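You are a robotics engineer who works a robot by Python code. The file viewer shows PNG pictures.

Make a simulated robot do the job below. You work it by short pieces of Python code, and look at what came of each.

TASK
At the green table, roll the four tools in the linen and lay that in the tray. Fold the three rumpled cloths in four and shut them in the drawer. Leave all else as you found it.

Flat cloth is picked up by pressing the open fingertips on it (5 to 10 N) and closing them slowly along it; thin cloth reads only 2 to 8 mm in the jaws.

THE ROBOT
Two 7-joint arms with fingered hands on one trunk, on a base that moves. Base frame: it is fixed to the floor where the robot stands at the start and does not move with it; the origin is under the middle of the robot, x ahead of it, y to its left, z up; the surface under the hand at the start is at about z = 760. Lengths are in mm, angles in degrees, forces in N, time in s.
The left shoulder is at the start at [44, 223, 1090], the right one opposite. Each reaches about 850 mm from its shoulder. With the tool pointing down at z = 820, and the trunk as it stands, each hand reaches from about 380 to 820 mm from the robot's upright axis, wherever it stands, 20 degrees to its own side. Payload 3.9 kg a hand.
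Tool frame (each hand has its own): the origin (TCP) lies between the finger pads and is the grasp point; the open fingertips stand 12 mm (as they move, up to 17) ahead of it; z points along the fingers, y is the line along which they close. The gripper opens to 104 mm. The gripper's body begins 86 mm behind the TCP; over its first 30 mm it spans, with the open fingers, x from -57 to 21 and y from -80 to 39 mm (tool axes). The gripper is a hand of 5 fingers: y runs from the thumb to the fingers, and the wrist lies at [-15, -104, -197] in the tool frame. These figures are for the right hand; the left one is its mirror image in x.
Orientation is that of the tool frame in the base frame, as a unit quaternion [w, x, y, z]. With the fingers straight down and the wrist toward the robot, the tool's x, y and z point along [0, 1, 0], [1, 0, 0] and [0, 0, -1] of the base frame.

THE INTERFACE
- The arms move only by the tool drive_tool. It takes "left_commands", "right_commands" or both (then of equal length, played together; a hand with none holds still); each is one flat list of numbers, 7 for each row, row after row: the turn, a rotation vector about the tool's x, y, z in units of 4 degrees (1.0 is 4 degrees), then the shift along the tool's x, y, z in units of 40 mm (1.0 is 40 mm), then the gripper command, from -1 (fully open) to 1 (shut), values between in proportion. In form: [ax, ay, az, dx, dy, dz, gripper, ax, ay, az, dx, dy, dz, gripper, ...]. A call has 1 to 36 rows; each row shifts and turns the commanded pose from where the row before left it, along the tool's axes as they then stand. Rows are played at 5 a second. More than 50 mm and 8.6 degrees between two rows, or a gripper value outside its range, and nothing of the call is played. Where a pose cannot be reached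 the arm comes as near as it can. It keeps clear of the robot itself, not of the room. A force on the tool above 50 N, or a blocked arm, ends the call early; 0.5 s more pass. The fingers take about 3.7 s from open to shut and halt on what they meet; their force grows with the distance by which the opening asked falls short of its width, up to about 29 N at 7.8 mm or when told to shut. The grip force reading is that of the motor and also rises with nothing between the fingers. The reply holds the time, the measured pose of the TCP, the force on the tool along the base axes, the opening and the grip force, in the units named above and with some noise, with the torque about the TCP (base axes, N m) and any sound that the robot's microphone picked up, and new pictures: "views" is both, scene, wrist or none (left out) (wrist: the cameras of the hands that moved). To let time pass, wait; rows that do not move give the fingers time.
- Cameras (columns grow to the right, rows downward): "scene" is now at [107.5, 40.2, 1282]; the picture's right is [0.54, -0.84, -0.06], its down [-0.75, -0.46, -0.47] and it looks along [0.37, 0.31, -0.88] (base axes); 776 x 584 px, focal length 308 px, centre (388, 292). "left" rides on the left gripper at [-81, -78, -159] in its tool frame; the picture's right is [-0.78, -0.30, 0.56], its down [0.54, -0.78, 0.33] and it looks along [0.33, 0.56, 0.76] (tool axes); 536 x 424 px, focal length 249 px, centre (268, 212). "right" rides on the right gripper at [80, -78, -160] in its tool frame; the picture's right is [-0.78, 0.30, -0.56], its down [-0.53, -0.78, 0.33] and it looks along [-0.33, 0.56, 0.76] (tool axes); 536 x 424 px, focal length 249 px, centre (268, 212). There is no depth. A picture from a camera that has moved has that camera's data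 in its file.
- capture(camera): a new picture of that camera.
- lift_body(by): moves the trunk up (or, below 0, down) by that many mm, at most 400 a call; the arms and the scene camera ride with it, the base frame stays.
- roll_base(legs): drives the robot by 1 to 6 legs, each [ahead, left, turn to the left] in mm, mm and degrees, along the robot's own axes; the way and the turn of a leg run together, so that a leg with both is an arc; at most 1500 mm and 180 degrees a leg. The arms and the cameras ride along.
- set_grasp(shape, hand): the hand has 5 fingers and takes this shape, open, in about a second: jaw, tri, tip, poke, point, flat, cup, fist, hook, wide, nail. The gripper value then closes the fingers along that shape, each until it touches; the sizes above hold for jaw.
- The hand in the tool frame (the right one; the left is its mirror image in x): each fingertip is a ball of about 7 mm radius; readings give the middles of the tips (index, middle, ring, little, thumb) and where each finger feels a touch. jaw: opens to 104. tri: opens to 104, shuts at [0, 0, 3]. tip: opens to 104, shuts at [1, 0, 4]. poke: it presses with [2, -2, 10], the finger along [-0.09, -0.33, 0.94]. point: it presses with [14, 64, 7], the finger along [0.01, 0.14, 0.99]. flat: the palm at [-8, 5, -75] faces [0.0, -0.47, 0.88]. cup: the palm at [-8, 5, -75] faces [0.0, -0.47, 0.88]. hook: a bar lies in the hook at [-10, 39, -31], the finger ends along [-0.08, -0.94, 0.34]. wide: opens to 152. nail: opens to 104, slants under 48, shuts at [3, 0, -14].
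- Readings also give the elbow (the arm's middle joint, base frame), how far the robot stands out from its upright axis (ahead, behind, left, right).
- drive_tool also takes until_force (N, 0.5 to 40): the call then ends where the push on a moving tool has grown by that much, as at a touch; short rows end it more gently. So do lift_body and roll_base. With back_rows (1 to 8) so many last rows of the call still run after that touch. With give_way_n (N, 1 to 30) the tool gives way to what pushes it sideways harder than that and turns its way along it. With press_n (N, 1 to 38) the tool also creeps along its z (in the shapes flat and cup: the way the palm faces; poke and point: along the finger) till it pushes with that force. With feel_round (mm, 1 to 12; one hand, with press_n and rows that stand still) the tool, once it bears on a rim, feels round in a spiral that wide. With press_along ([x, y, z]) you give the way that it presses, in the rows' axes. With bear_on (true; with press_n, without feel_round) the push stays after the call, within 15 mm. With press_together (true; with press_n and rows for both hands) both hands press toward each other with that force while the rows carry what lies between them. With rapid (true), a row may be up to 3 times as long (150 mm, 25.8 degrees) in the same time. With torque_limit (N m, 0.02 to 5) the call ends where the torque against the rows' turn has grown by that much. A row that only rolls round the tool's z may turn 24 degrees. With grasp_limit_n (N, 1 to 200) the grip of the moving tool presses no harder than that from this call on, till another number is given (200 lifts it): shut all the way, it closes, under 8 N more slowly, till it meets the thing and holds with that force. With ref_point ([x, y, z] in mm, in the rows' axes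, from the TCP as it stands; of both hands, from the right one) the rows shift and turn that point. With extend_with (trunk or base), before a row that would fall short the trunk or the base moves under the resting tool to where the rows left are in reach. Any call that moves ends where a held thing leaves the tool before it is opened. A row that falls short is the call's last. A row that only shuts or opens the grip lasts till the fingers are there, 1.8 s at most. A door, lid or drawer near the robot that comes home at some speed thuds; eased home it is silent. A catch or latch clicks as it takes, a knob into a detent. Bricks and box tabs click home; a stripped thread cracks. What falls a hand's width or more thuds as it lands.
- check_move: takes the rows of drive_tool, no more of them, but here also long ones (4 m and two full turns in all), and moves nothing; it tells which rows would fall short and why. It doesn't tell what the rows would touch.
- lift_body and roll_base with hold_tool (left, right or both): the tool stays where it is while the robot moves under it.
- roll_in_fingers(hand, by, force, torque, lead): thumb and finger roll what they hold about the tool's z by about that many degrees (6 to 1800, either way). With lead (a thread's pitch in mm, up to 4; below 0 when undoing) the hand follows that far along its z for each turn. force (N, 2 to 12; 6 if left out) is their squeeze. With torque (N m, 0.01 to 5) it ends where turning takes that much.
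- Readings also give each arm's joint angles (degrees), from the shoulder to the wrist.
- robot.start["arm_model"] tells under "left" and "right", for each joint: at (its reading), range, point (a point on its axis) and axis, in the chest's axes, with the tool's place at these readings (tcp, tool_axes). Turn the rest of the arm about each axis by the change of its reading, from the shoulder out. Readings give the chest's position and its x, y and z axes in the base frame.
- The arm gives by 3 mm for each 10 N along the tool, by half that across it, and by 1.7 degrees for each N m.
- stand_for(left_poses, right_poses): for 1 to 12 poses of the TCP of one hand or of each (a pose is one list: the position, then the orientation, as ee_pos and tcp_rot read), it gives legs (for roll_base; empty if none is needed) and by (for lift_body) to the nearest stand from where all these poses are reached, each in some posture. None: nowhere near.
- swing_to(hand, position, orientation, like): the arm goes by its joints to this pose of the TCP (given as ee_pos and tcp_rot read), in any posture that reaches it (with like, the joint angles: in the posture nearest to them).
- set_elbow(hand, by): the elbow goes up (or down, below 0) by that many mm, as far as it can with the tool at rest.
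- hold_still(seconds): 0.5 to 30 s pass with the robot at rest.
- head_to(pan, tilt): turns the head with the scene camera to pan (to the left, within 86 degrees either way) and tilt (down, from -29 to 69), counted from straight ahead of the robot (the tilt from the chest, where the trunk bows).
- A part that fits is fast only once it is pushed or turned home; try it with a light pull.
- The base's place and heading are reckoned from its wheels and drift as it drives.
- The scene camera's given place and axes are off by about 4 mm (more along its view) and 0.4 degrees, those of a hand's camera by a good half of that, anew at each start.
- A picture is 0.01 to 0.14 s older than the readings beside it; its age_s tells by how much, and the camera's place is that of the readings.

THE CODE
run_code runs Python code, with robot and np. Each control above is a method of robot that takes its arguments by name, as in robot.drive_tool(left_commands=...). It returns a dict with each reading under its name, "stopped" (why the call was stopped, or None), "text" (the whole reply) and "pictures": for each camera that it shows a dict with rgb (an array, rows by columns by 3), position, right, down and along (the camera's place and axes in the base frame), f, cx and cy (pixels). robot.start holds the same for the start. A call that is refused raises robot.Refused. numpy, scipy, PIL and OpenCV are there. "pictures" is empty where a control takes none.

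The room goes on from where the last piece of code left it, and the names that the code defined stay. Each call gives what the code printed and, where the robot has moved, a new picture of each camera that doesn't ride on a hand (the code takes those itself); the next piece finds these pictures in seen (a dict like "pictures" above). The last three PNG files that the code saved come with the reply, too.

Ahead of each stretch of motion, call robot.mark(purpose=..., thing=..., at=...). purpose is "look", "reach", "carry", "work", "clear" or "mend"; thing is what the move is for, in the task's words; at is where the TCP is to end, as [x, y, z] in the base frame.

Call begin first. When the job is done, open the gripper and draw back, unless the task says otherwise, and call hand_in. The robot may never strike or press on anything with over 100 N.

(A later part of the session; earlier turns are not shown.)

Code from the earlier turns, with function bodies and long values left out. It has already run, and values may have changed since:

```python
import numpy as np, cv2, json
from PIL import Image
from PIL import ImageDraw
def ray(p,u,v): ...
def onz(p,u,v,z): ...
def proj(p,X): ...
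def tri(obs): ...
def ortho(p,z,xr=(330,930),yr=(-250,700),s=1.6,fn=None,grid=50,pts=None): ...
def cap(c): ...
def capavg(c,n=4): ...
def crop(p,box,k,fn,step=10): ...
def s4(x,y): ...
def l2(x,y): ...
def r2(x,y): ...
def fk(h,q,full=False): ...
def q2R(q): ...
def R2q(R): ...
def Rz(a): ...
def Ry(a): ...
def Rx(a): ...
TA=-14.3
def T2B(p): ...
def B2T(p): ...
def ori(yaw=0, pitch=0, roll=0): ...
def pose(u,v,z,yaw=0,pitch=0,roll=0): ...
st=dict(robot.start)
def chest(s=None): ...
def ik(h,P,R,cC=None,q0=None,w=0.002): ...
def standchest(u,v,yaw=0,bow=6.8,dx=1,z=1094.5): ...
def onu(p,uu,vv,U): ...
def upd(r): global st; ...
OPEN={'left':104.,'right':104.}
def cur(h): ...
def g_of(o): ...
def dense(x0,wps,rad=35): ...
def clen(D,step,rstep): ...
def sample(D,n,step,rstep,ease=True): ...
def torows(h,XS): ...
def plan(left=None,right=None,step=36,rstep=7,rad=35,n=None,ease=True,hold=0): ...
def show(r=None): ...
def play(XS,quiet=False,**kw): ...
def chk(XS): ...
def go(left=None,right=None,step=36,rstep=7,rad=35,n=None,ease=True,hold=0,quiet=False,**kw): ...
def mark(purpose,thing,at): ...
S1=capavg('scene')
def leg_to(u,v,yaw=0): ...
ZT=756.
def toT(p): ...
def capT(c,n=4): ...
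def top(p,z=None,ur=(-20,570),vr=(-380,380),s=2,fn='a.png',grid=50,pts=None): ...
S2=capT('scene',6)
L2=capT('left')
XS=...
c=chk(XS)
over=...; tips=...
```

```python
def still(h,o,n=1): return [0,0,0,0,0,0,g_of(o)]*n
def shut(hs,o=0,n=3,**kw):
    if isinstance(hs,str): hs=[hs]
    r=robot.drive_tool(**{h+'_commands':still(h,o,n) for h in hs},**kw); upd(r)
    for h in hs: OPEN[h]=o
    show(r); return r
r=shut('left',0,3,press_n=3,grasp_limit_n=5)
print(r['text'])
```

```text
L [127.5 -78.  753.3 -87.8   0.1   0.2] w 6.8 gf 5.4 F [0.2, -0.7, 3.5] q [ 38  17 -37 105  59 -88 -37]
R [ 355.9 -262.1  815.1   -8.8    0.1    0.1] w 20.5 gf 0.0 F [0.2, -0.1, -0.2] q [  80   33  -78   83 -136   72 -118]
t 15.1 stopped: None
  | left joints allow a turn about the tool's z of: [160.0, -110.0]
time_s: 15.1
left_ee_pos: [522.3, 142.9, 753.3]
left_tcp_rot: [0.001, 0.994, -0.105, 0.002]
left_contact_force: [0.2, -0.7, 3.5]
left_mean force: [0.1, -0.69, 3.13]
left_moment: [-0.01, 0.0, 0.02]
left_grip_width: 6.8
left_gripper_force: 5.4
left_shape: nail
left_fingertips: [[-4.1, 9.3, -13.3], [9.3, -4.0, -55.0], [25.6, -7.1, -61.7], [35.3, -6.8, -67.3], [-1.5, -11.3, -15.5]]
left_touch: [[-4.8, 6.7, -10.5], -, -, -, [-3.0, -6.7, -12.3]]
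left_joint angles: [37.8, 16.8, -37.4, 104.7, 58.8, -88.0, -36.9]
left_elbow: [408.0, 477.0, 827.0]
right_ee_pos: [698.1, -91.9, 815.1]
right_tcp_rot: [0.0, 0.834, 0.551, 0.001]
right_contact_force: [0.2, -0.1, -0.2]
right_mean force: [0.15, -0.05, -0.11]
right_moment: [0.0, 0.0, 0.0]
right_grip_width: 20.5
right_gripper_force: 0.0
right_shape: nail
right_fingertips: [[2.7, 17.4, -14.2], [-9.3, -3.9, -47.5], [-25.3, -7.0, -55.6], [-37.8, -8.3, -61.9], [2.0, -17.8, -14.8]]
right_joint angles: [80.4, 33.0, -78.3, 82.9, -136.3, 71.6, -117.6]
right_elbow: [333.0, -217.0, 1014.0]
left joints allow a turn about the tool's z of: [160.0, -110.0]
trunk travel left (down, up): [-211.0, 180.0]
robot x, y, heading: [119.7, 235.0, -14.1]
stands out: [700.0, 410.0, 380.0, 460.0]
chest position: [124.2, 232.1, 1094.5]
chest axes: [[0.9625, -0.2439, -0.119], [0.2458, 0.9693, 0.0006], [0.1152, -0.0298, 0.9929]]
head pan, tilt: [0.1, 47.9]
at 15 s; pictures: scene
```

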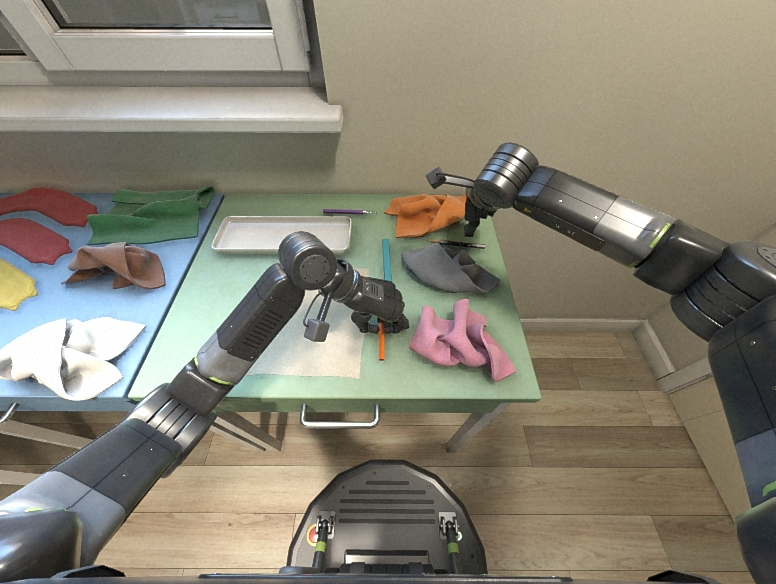

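```python
mark('carry','tools (orange pen)',[93,50,757])
A=plan(left=[[None,None,777]],n=3,ease=False)['left']
x=A[-1]
D=dense(x,[[120,-50,790,-68],[95,42,785,-6],[93,50,760,0]],25)
XL=np.vstack([A,sample(D,17,36,7)])
XR=plan(right=[[354,-262,790],[354,-262,757]],n=len(XL))['right']
r=play({'left':XL,'right':XR})
L4=capT('left'); R4=capT('right')
A=top(L4,765,(10,190),(-60,180),4,None,10); B=top(R4,762,(280,460),(-340,-160),4,None,10)
def side(ims,fn):
    W=Image.new('RGB',(sum(i.width for i in ims),max(i.height for i in ims))); x=0
    for i in ims: W.paste(i,(x,0)); x+=i.width
    W.save(fn)
side([A,B],'a.png'); print(st['left_touch'] if 'left_touch' in r else None)
```

```text
L [ 93.2  50.4 758.9  -0.2   0.2   0.4] w 5.4 gf 4.7 F [-0.4, 0.1, 0.1] q [  12   19  -29  136    0 -100   34]
R [ 353.8 -261.2  757.6   -8.8    0.1    0.1] w 20.5 gf 0.0 F [-0.3, -0.1, 0.0] q [  76   32  -80   80 -141   66 -115]
t 19.6 stopped: None
  | left joints allow a turn about the tool's z of: [260.0, -50.0] | right joints allow a turn about the tool's z of: [90.0, -40.0]
[[-1.5, 3.1, -10.5], None, None, None, [-1.9, -6.4, -10.6]]
at 20 s; pictures: scene, a.png
```

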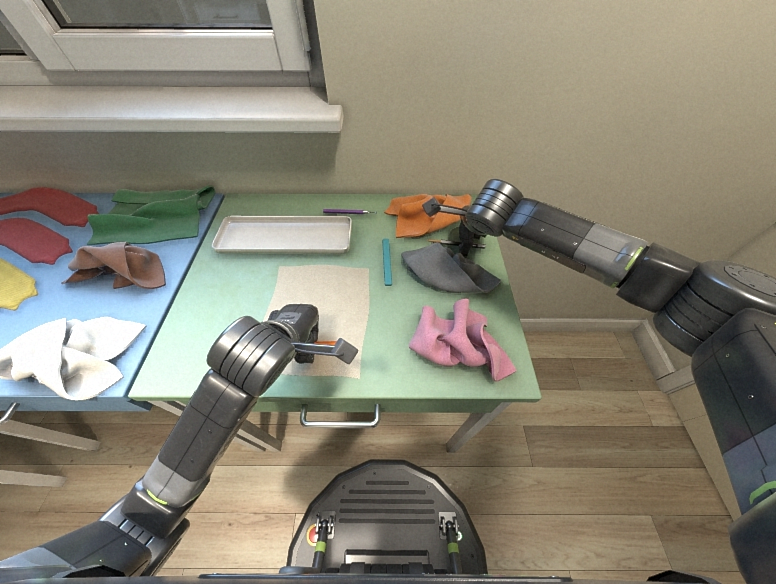

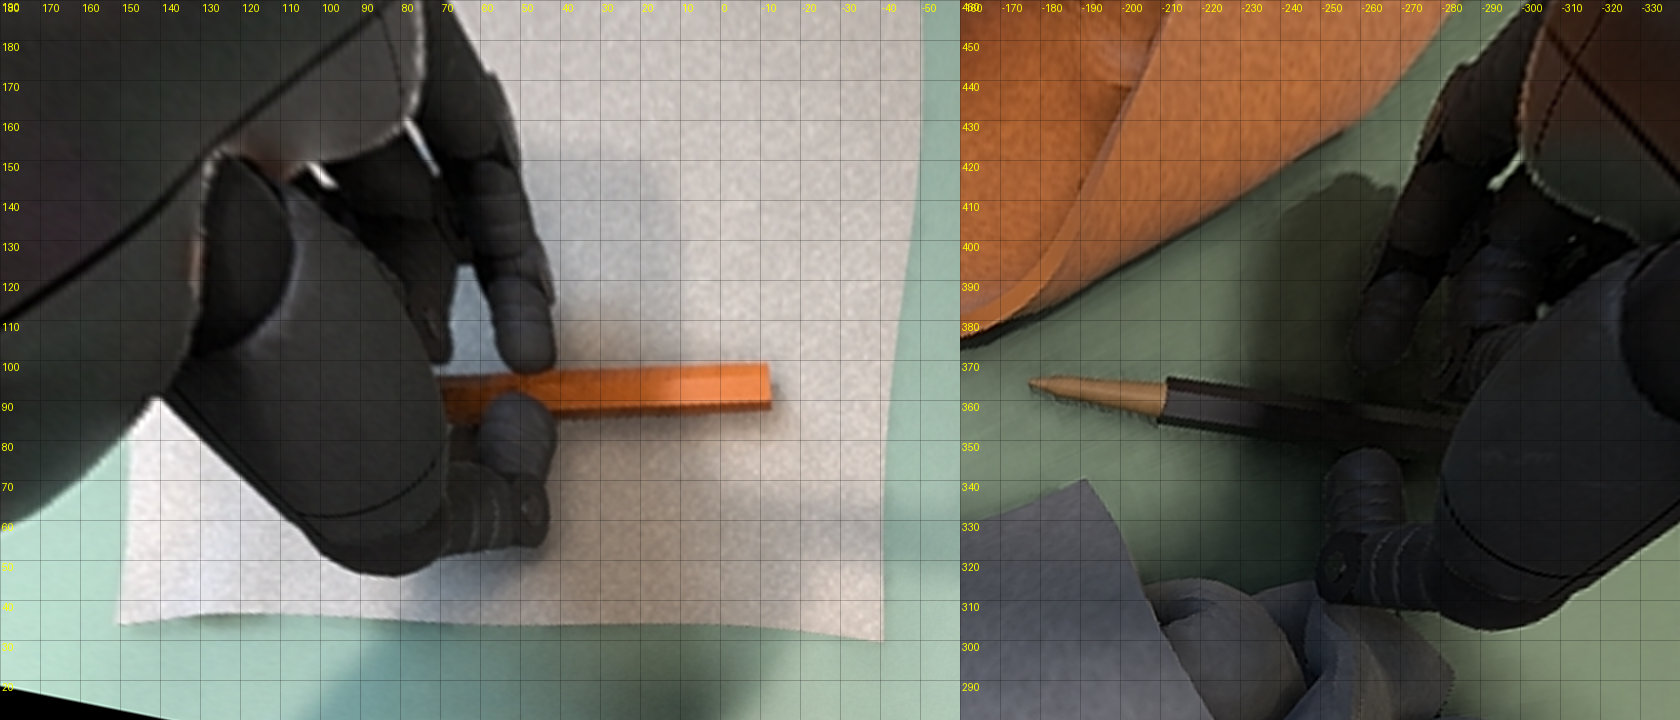

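```python
mark('carry','tools (orange pen)',[93,50,756])
go(left=[[93,50,756,-4,0,0]],right=[[354.5,-262,754,-9,0,0]],n=2,ease=False,quiet=True)
r=shut('left',15,2)
mark('reach','tools (brush)',[354,-262,753])
r=shut('right',0,3,press_n=3,grasp_limit_n=5); print(r.get('right_touch'))
mark('reach','tools (purple stylus)',[466,12,790])
XS=plan(left=[[95,50,790,-4,0,0,18],[300,30,830,-2,0,0,21],[450,15,815,-2,0,0,21],[466,14,788,-2,0,0,21]])
c=chk(XS)
```

```text
L [ 93.1  49.6 756.4  -4.   -0.    0. ] w 14.3 gf 0.1 F [0.0, -0.2, 0.1] q [ 12  21 -28 136   4 -97  31]
R [ 355.3 -261.6  754.4   -8.8    0.1    0.1] w 20.5 gf 0.1 F [0.1, 0.1, 0.9] q [  75   32  -81   79 -141   65 -115]
t 22.3 stopped: None
  | left joints allow a turn about the tool's z of: [250.0, -50.0]
L [ 93.   49.7 756.5  -4.   -0.    0. ] w 14.3 gf 0.1 F [-0.1, 0.2, 0.0] q [ 12  21 -28 136   4 -97  31]
R [ 355.6 -261.9  754.1   -8.8    0.2    0.1] w 5.9 gf 5.3 F [0.7, -0.1, 3.3] q [  75   32  -81   79 -141   65 -115]
t 24.0 stopped: None
  | right joints allow a turn about the tool's z of: [80.0, -40.0]
[[3.5, 5.9, -10.1], None, None, None, [3.3, -7.2, -12.2]]
check: every row is in reach
left fingertips at the last pose, as now bent (base frame): [[887.0, 141.0, 801.0], [872.0, 158.0, 835.0], [874.0, 174.0, 843.0], [876.0, 185.0, 850.0], [859.0, 150.0, 803.0]]
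at 24 s; pictures: scene
```

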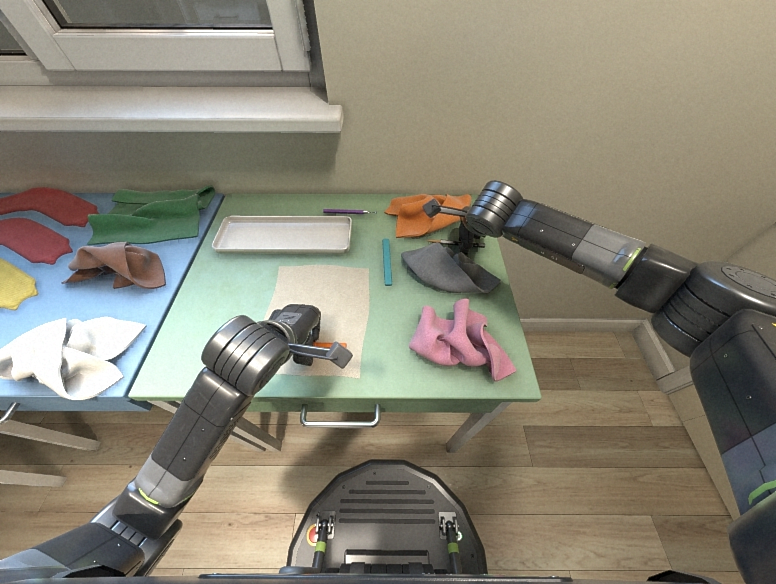

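```python
mark('reach','tools (purple stylus)',[466,-3,790])
go(left=[[95,50,790,-4,0,0,18],[300,25,825,-2,0,0,20],[452,-1,815,-2,0,0,20],[466,-3,788,-2,0,0,20]])
L5=capT('left'); S5=capT('scene')
A=top(L5,761,(380,540),(-80,120),4,None,10); B=top(L5,776,(380,540),(-80,120),4,None,10)
side([A,B],'a.png'); over(L5,tips('left')[[0,4]],'b.png')
```

```text
L [466.4  -2.8 787.5  -1.8  -0.3   0.2] w 18.9 gf 0.0 F [-0.1, 0.2, -0.2] q [ 78  -3 -41  26  25 -56  21]
R [ 355.5 -262.1  753.8   -8.8    0.2    0.1] w 6.2 gf 4.9 F [-0.3, 0.5, 2.9] q [  75   32  -81   80 -141   66 -115]
t 28.1 stopped: None
  | left joints allow a turn about the tool's z of: [20.0, -20.0]
at 28 s; pictures: scene, a.png, b.png
```

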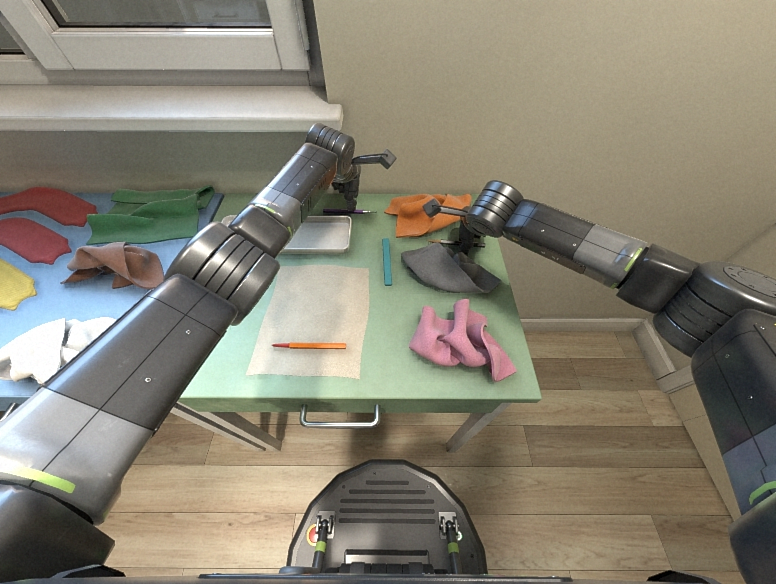

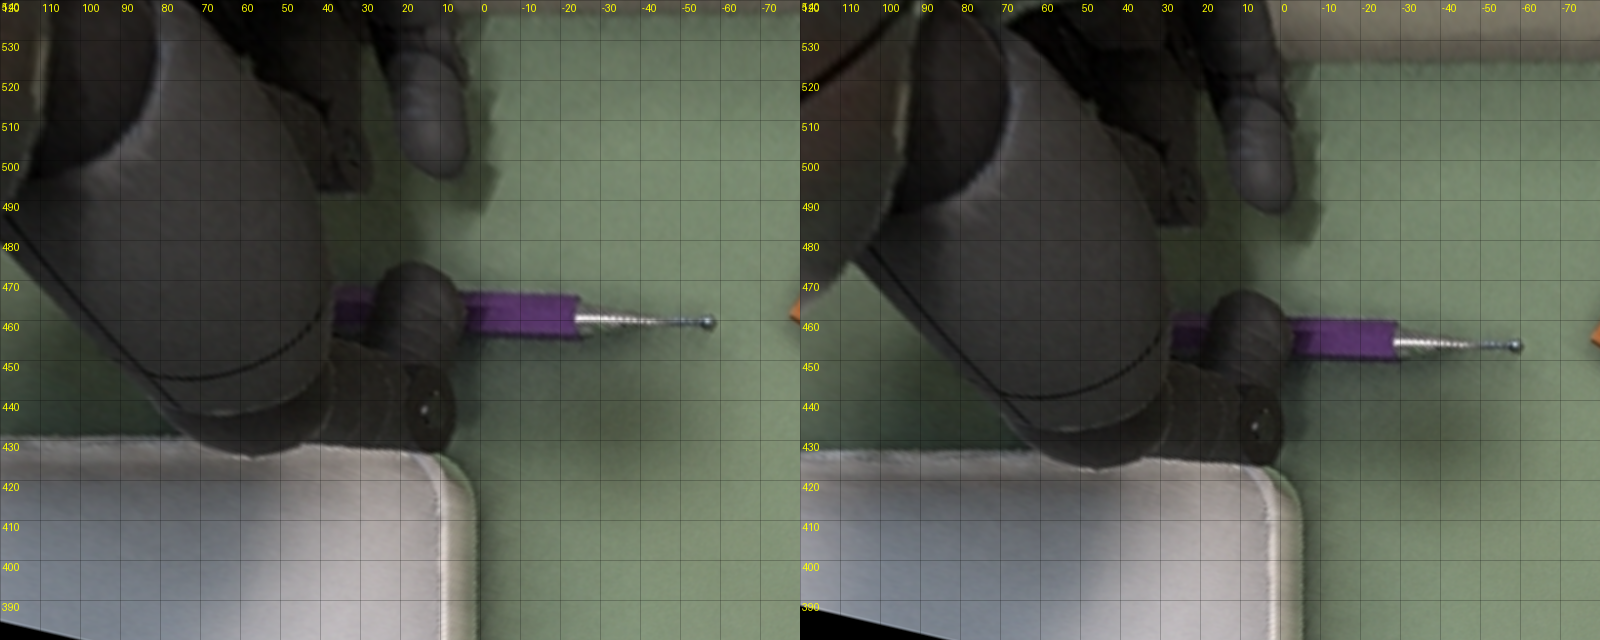

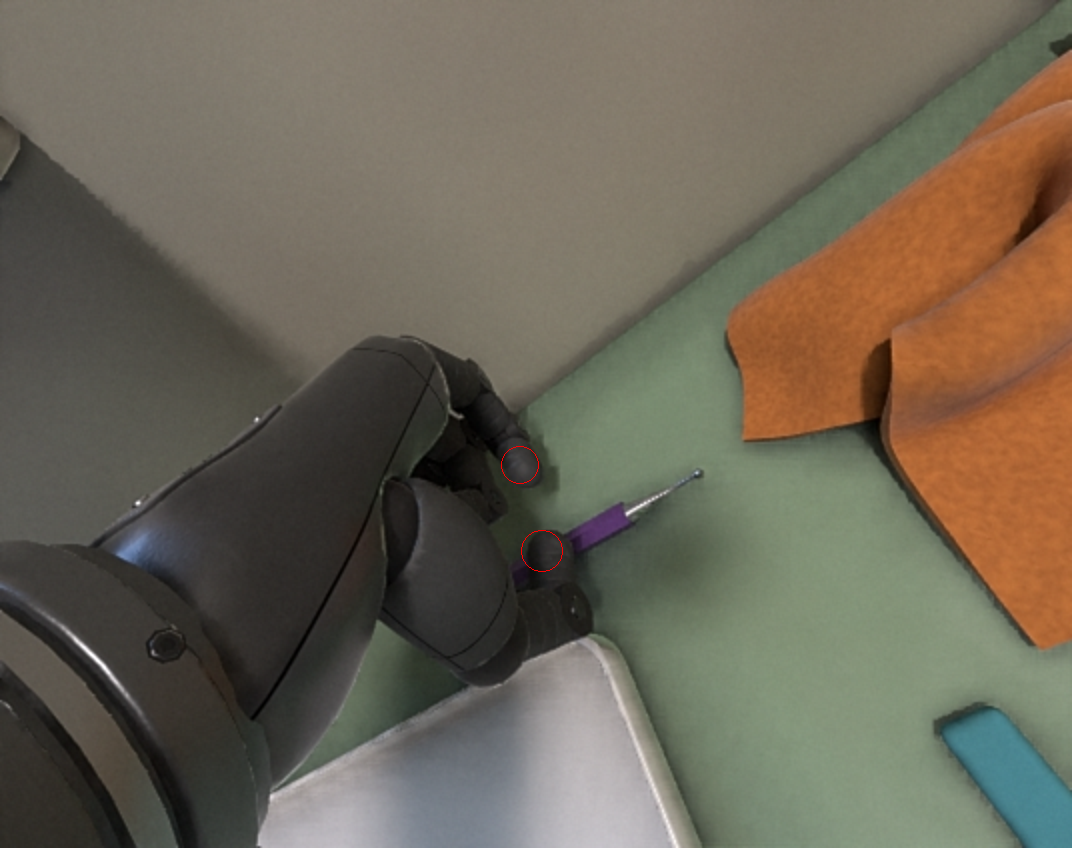

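```python
mark('reach','tools (purple stylus)',[461,-8,753])
r=go(left=[[461,-8,775,-2,0,0,20],[461,-8,751]],n=8,ease=False,rad=6,until_force=2.5)
print(r.get('left_touch'))
if cur('left')[2]<756:
    r=shut('left',0,3,press_n=3,grasp_limit_n=7); print(r.get('left_touch'))
L6=capT('left'); over(L6,tips('left')[[0,4]],'b.png')
```

```text
L [461.2  -8.3 753.3  -2.4   0.   -0.3] w 20.2 gf 0.0 F [-0.3, -0.1, 0.1] q [ 78  -2 -57  24  38 -50  25]
R [ 355.4 -262.2  753.9   -9.     0.1    0.1] w 6.2 gf 5.3 F [0.5, -0.2, 1.9] q [  75   32  -81   80 -141   66 -115]
t 30.5 stopped: stopped in row 8 (left hand): the force on the tool changed by as much as was asked; the commanded pose now lies on the row's line, as far along as the tool got
  | left joints allow a turn about the tool's z of: [10.0, -10.0] | stopped in row 8 (left hand): the force on the tool changed by as much as was asked; the commanded pose now lies on the row's line, as far along as the tool got
None
L [462.   -8.4 753.2  -2.4   0.2  -0.3] w 5.9 gf 5.0 F [-0.4, 0.9, 3.1] q [ 78  -2 -57  23  38 -49  25]
R [ 355.2 -262.7  754.1   -8.8    0.1    0.1] w 5.9 gf 4.4 F [-0.1, -0.2, 1.4] q [  75   32  -81   80 -141   66 -115]
t 32.5 stopped: None
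  | left joints allow a turn about the tool's z of: [10.0, -10.0]
[[-3.8, 3.9, -10.5], None, None, None, [-2.7, -6.9, -11.9]]
at 33 s; pictures: scene, b.png
```

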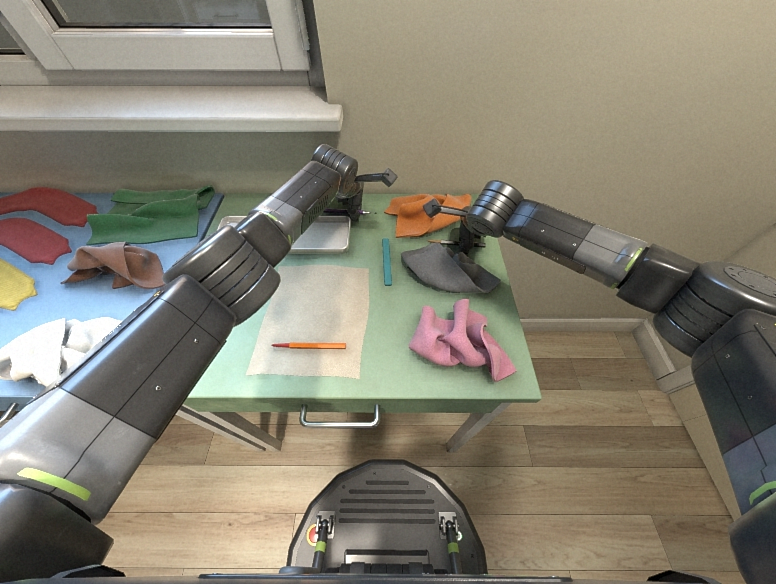

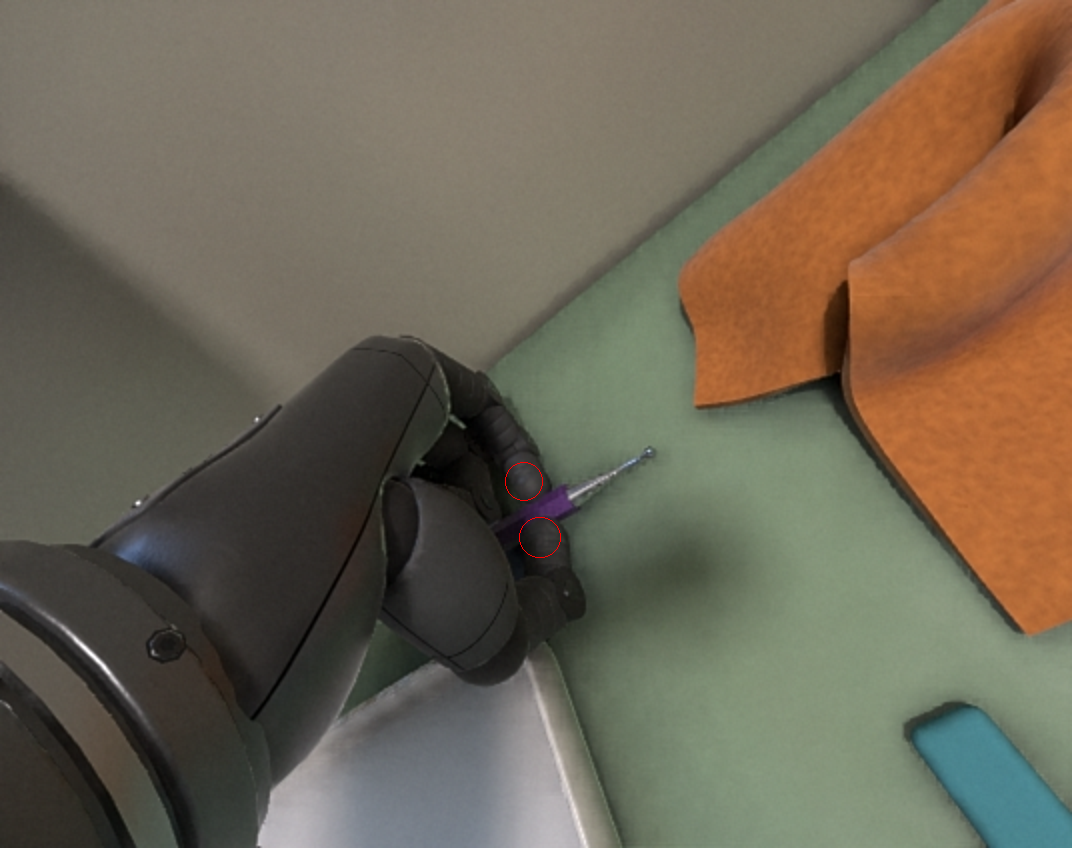

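```python
mark('carry','tools (purple stylus)',[104,36,764])
r=go(left=[[461,-8,801]],n=6,ease=False); print(r.get('left_touch'))
L7=capT('left'); S7=capT('scene')
side([over(L7,tips('left')[[0,4]],None),crop(S7,(200,150,420,290),4,'b.png')],'a.png')
side([top(S5,776,(300,500),(-50,150),3,None,10),top(S7,776,(300,500),(-50,150),3,None,10)],'b.png')
```

```text
L [459.9  -8.  800.2  -2.4   0.   -0.3] w 4.1 gf 6.8 F [-0.5, -0.2, -0.4] q [ 79   2 -56  34  37 -58  28]
R [ 355.3 -262.8  754.1   -8.8    0.1    0.1] w 5.9 gf 5.1 F [0.1, 0.0, 1.3] q [  75   32  -81   80 -141   66 -115]
t 34.1 stopped: None
  | left joints allow a turn about the tool's z of: [20.0, -20.0]
[[-1.2, 2.7, -9.0], None, None, None, [-1.1, -5.8, -9.5]]
at 34 s; pictures: scene, a.png, b.png
```

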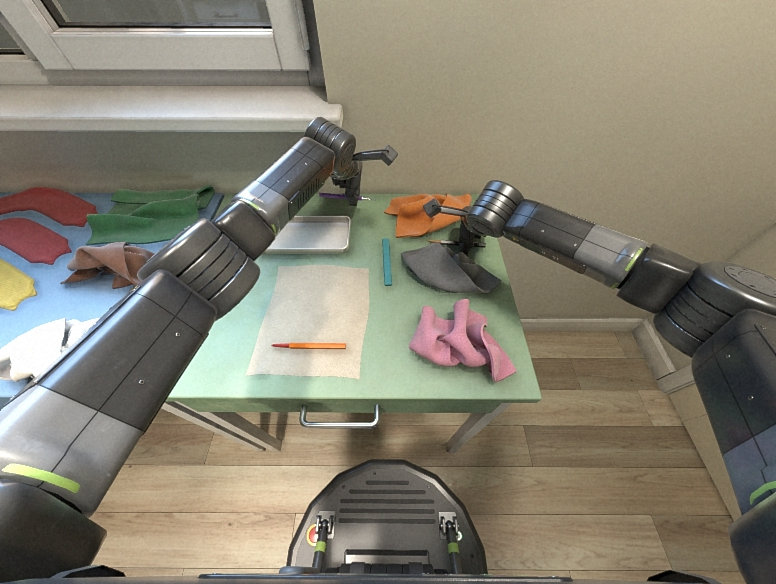

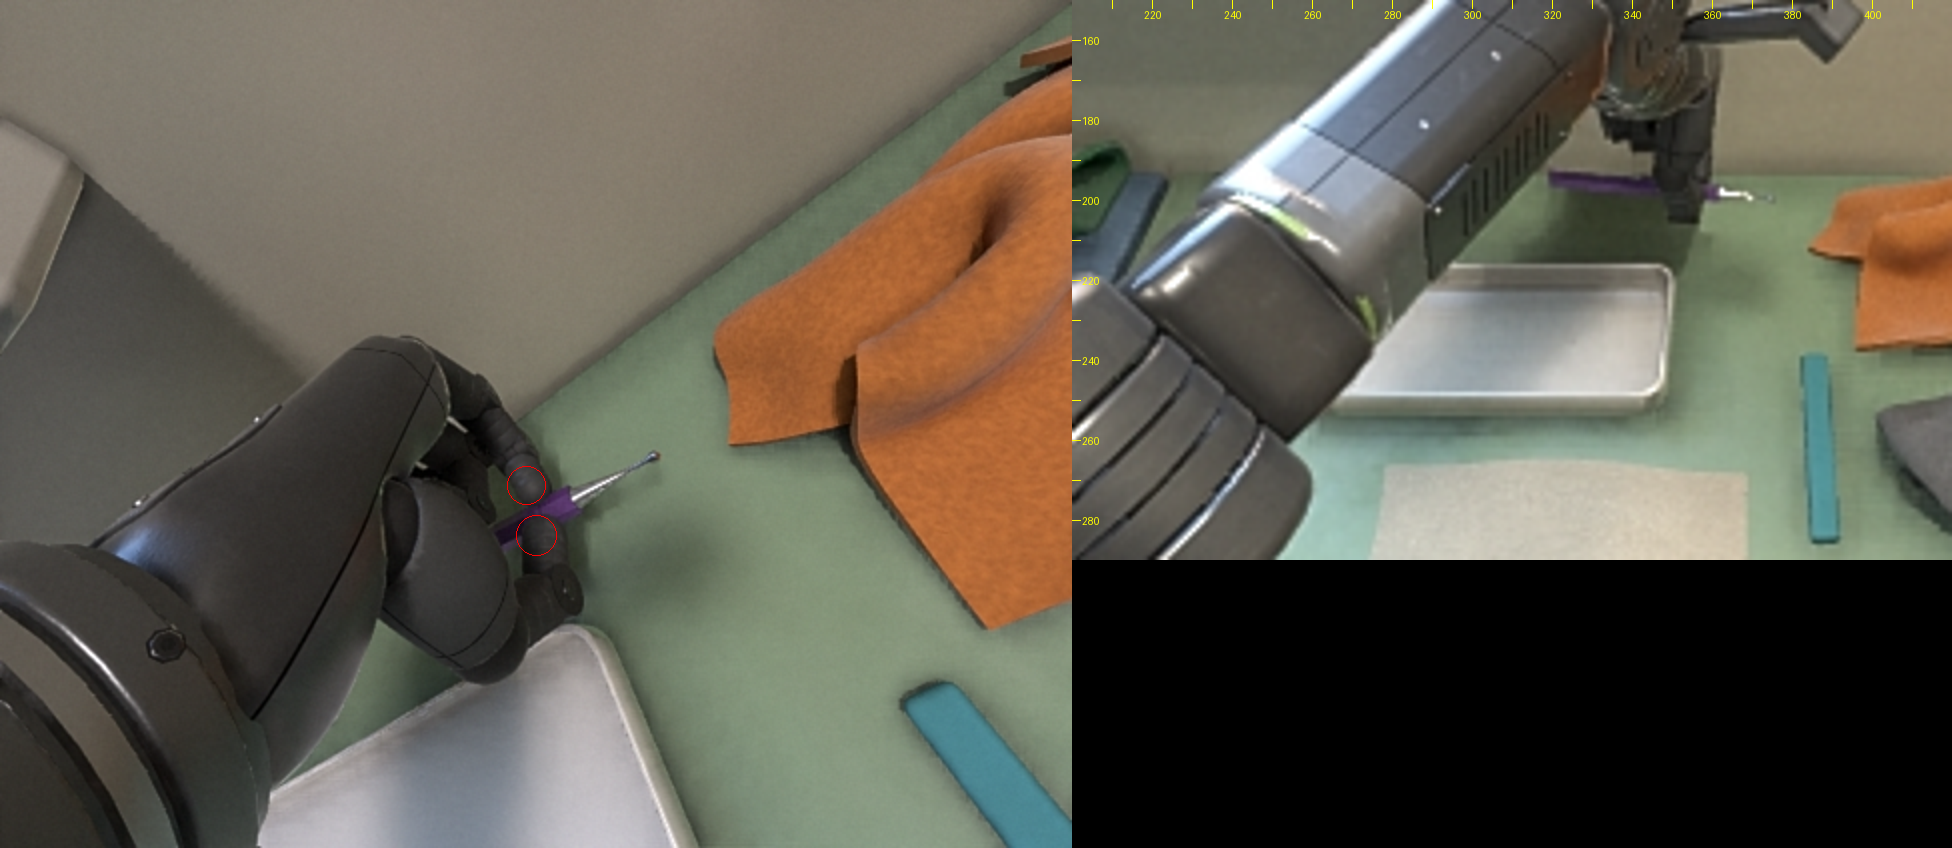

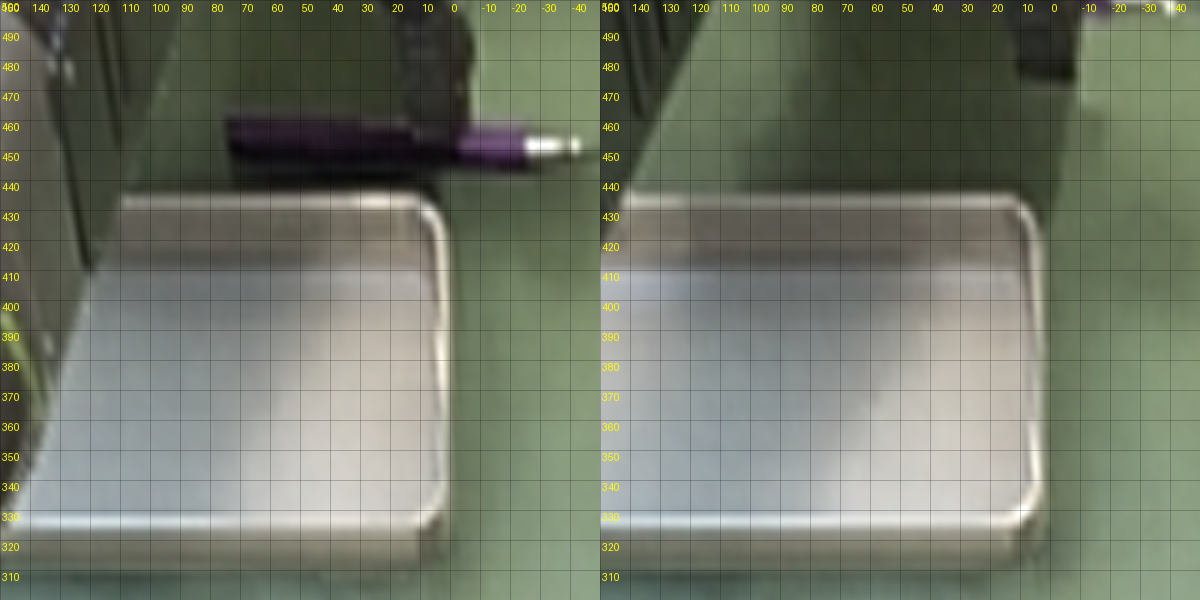

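```python
def linefrom(obs):
    # obs: list of (cam,(u1,v1),(u2,v2)); returns direction of the 3D line
    N=[np.cross(ray(p,*a)[1],ray(p,*b)[1]) for p,a,b in obs]
    d=np.cross(N[0],N[1]); d/=np.linalg.norm(d); return d*np.sign(d[1])
d=linefrom([(S7,(319,194.5),(375,199.5)),(L7,(250,268.5),(327,228))]); print(d,np.degrees(np.arctan2(-d[0],d[1])))
print(tri([(S7,375,199.5),(L7,327,228)]))
for z in (808,811): print(onz(S7,319,194.5,z),onz(S7,375,199.5,z),onz(L7,250,268.5,z),onz(L7,327,228,z))
top(S7,762,(10,190),(-60,180),4,'a.png',10)
print(onz(S7,272,346,762),onz(S7,346,346,762))
```

```text
[0.07969067 0.99582713 0.04447154] -4.575321620724749
(array([449.49325109, -57.59569211, 813.99003112]), [array([0.3, 0.1]), array([-1.1,  0.4])])
[476.25168987  81.58028009 808.        ] [457.42235034 -56.46732399 808.        ] [458.9588462    9.44209464 808.        ] [452.22553149 -57.27298837 808.        ]
[472.31901862  80.51213627 811.        ] [453.60702021 -56.67517946 811.        ] [457.36888595   7.60084686 811.        ] [450.76811681 -57.80094711 811.        ]
[ 92.77243261 127.27790713 762.        ] [ 93.06093739 -10.57745889 762.        ]
at 34 s; pictures: a.png
```

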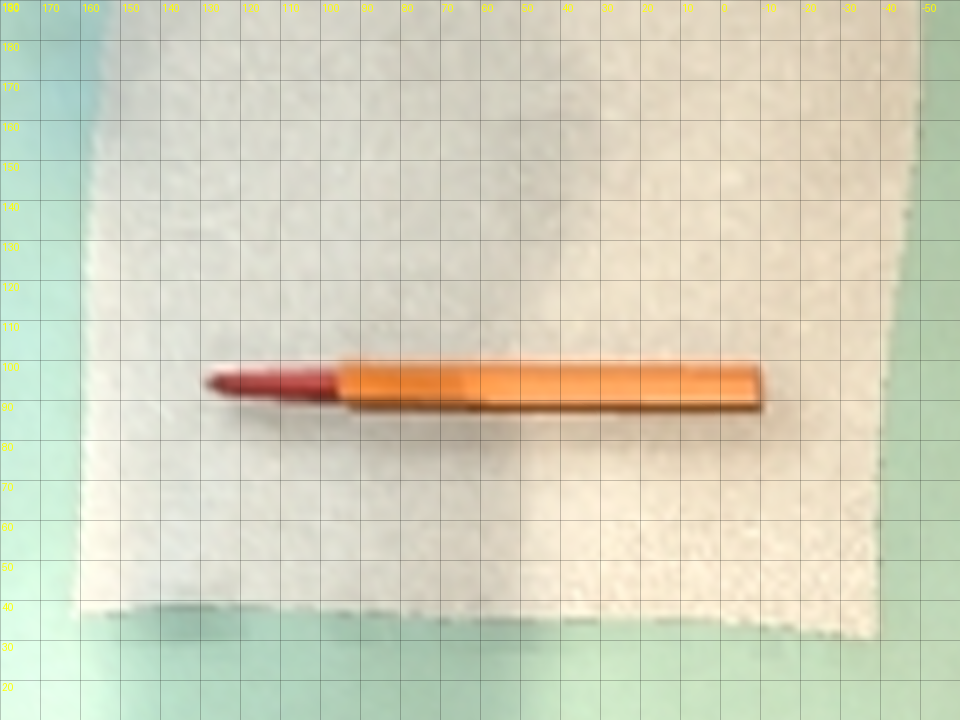

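```python
r=go(left=[[400,0,812,-1],[150,34,806,2.5],[106,38,785,3],[106,38,767,3]],step=32,grasp_limit_n=5); print(r.get('left_touch'))
L8=capT('left'); S8=capT('scene')
side([top(L8,764,(40,160),(-60,100),5,None,10),top(L8,776,(40,160),(-60,100),5,None,10)],'a.png')
over(L8,tips('left')[[0,4]],'b.png')
```

```text
L [106.9  37.9 765.3   3.2   0.1  -0.4] w 3.8 gf 4.9 F [-0.4, 0.0, -0.3] q [ 45  40 -64 133  17 -98  74]
R [ 355.1 -262.1  754.1   -8.8    0.1    0.1] w 5.9 gf 5.3 F [-0.2, -0.1, 1.4] q [  75   32  -81   79 -141   65 -115]
t 37.9 stopped: None
  | left joints allow a turn about the tool's z of: [260.0, -20.0]
[[-2.2, 2.4, -8.9], None, None, None, [-2.2, -5.2, -10.6]]
at 38 s; pictures: scene, a.png, b.png
```

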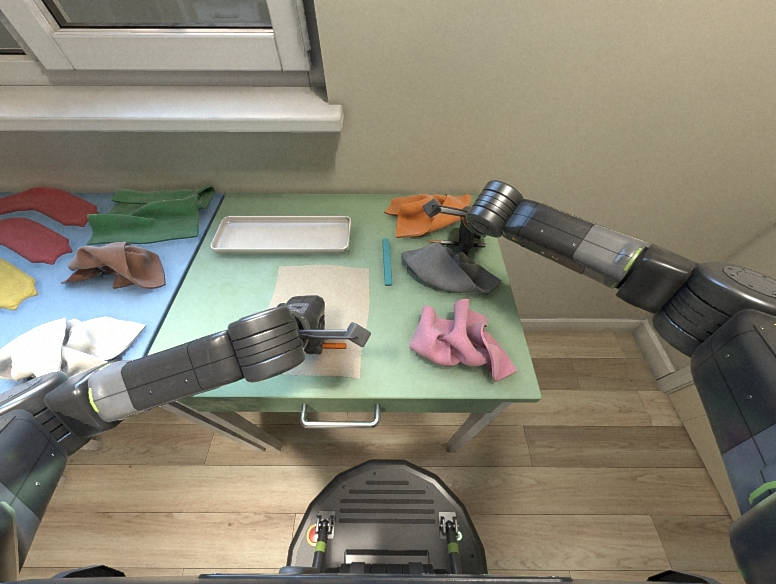

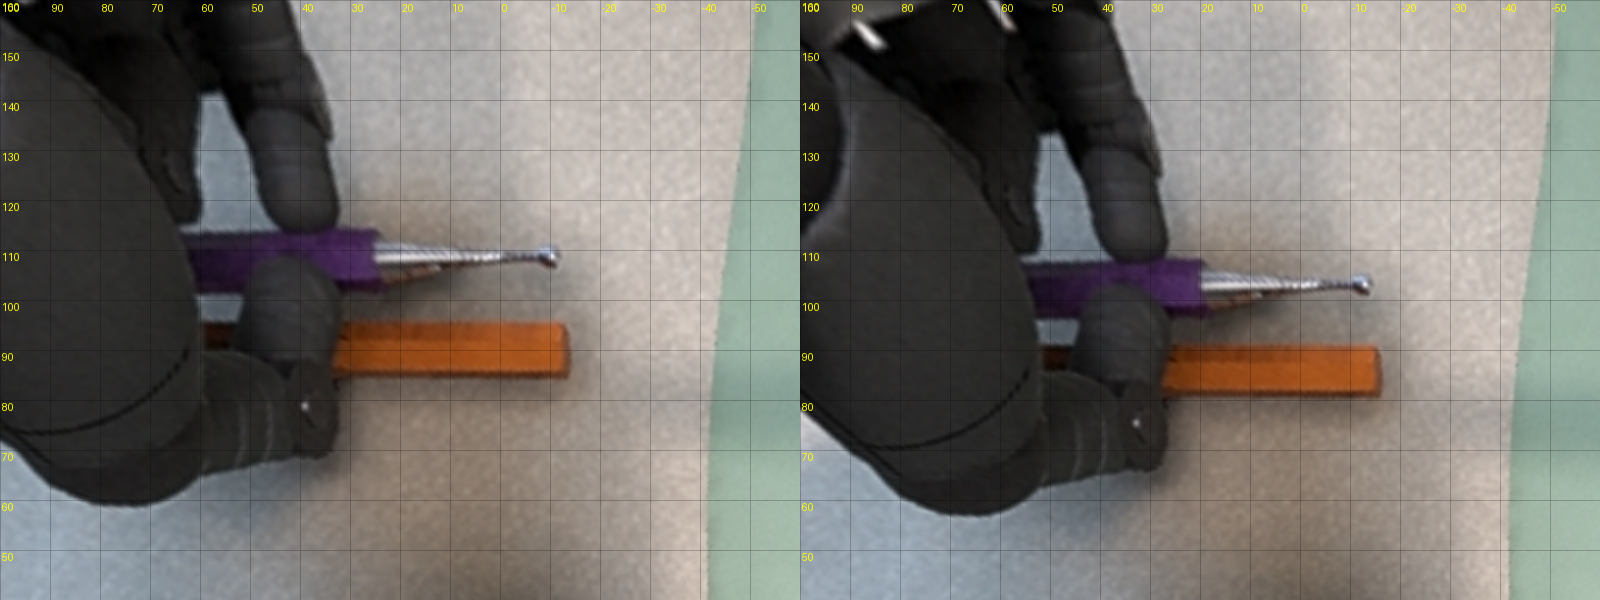

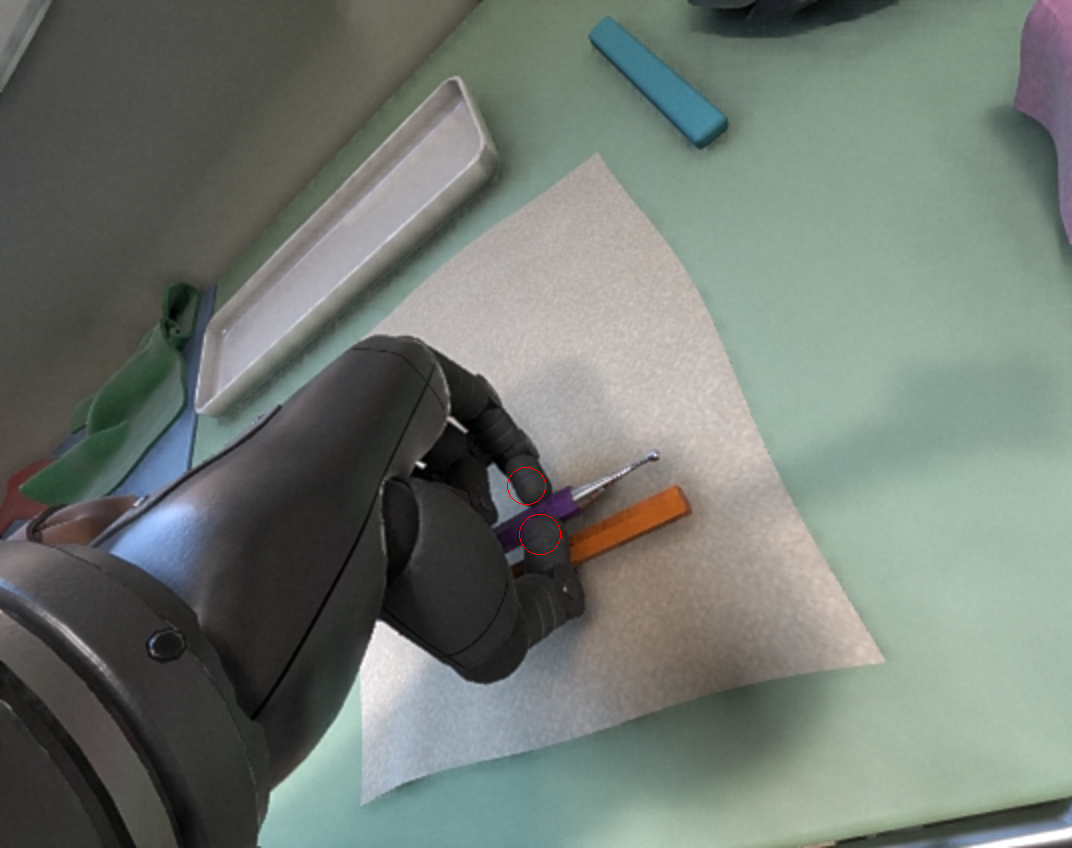

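```python
go(left=[[106.5,38,763.5,3]],n=1,quiet=True)
r=shut('left',13,2)
mark('reach','tools (teal bar)',[300,-84,770])
XS=plan(left=[[108,38,795,0,0,0,16],[280,-70,805,-78,0,0,26],[300,-84,772,-87,0,0,26]])
c=chk(XS)
if 'fall short' not in c['text']:
    play(XS)
    L9=capT('left'); S9=capT('scene')
    side([top(L9,763,(220,400),(-160,0),4,None,10),top(S9,764,(10,190),(-60,180),4,None,10)],'a.png')
```

```text
L [106.8  37.4 764.1   3.2   0.1  -0.4] w 13.5 gf 0.2 F [-0.4, 0.2, -0.2] q [ 45  40 -64 133  17 -97  74]
R [ 355.2 -262.2  754.1   -8.8    0.1    0.1] w 5.9 gf 4.8 F [0.0, 0.1, 1.2] q [  75   32  -81   79 -141   65 -115]
t 40.1 stopped: None
  | left joints allow a turn about the tool's z of: [260.0, -20.0]
check: every row is in reach
left fingertips at the last pose, as now bent (base frame): [[681.0, 81.0, 785.0], [696.0, 96.0, 819.0], [712.0, 95.0, 829.0], [724.0, 93.0, 834.0], [687.0, 108.0, 786.0]]
L [299.9 -85.  772.  -87.1  -0.2  -0.3] w 25.1 gf 0.0 F [-0.1, 0.0, -0.1] q [ 72  12 -62  56  87 -71 -54]
R [ 355.3 -262.6  754.1   -8.8    0.2    0.1] w 5.9 gf 4.9 F [0.4, 0.1, 1.1] q [  75   32  -81   80 -141   66 -115]
t 43.9 stopped: None
  | left joints allow a turn about the tool's z of: [30.0, -170.0]
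at 44 s; pictures: scene, a.png
```

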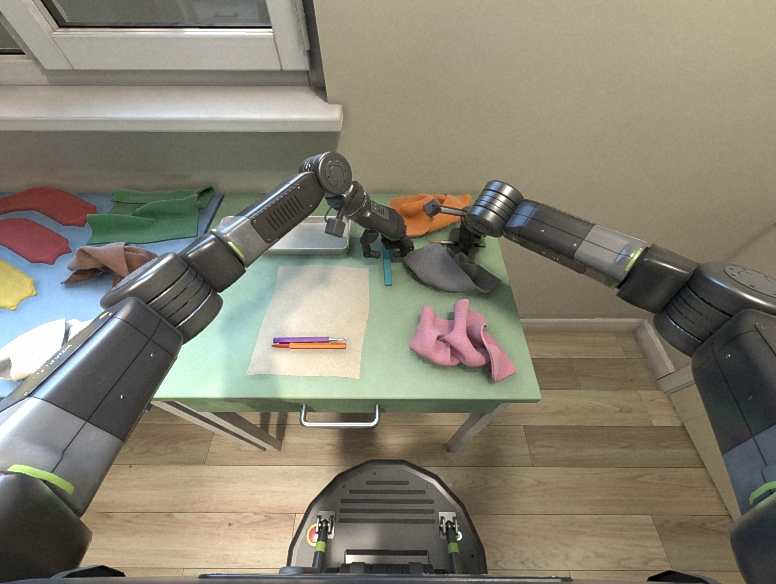

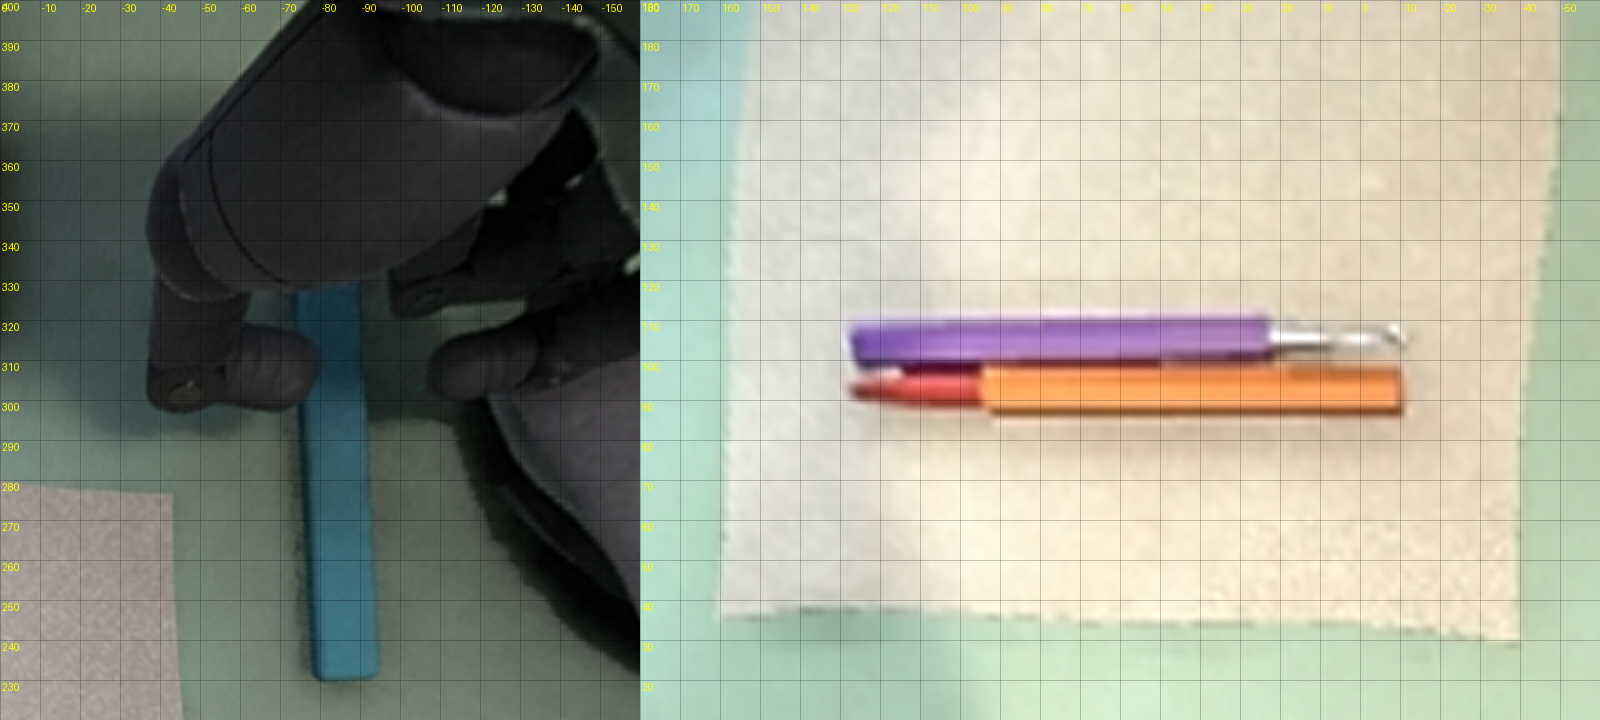

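```python
mark('reach','tools (teal bar)',[302,-84,753])
go(left=[[302,-84,755,-87,0,0,26]],n=2,ease=False,quiet=True)
r=shut('left',26,2,press_n=3)
r=shut('left',0,3,press_n=3,grasp_limit_n=5); print(r.get('left_touch'))
if st['left_grip_width']>8:
    mark('carry','tools (teal bar)',[100,59,770])
    A=plan(left=[[None,None,778]],n=3,ease=False)['left']
    D=dense(A[-1],[[280,-60,797,-70],[110,52,795,-5],[100,59,771,0]],25)
    r=play({'left':np.vstack([A,sample(D,17,36,7)])}); print(r.get('left_touch'))
    L10=capT('left')
    side([top(L10,765,(40,160),(-60,100),5,None,10),top(L10,781,(40,160),(-60,100),5,None,10)],'a.png')
    over(L10,tips('left')[[0,4]],'b.png')
```

```text
L [301.8 -84.6 753.1 -87.1  -0.1   0.3] w 26.2 gf 0.0 F [-0.4, -0.6, 3.0] q [ 71  12 -62  54  86 -69 -57]
R [ 355.2 -262.7  754.1   -8.8    0.1    0.1] w 5.9 gf 4.7 F [0.5, 0.1, 1.5] q [  75   32  -81   79 -141   66 -115]
t 46.2 stopped: None
  | left joints allow a turn about the tool's z of: [30.0, -170.0]
L [301.6 -84.3 753.7 -87.1   0.2   0.4] w 11.3 gf 5.1 F [-0.1, -0.6, 2.9] q [ 70  12 -62  54  87 -69 -57]
R [ 355.2 -262.7  754.1   -8.8    0.1    0.1] w 5.9 gf 4.5 F [0.3, 0.1, 1.5] q [  75   32  -81   79 -141   66 -115]
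t 48.1 stopped: None
  | left joints allow a turn about the tool's z of: [30.0, -170.0]
[[-1.5, 8.1, -12.5], None, None, None, [-1.7, -9.7, -14.4]]
L [100.1  59.3 769.9  -0.1   0.2   0.4] w 10.8 gf 5.4 F [-0.5, 0.0, -0.2] q [ 44  46 -63 136  20 -94  71]
R [ 355.2 -262.   754.2   -8.8    0.1    0.1] w 5.9 gf 5.1 F [0.1, 0.0, 1.6] q [  75   32  -81   79 -141   65 -115]
t 53.1 stopped: None
  | left joints allow a turn about the tool's z of: [260.0, -20.0]
[[0.4, 7.0, -8.3], None, None, None, [-1.2, -8.9, -8.1]]
at 53 s; pictures: scene, a.png, b.png
```

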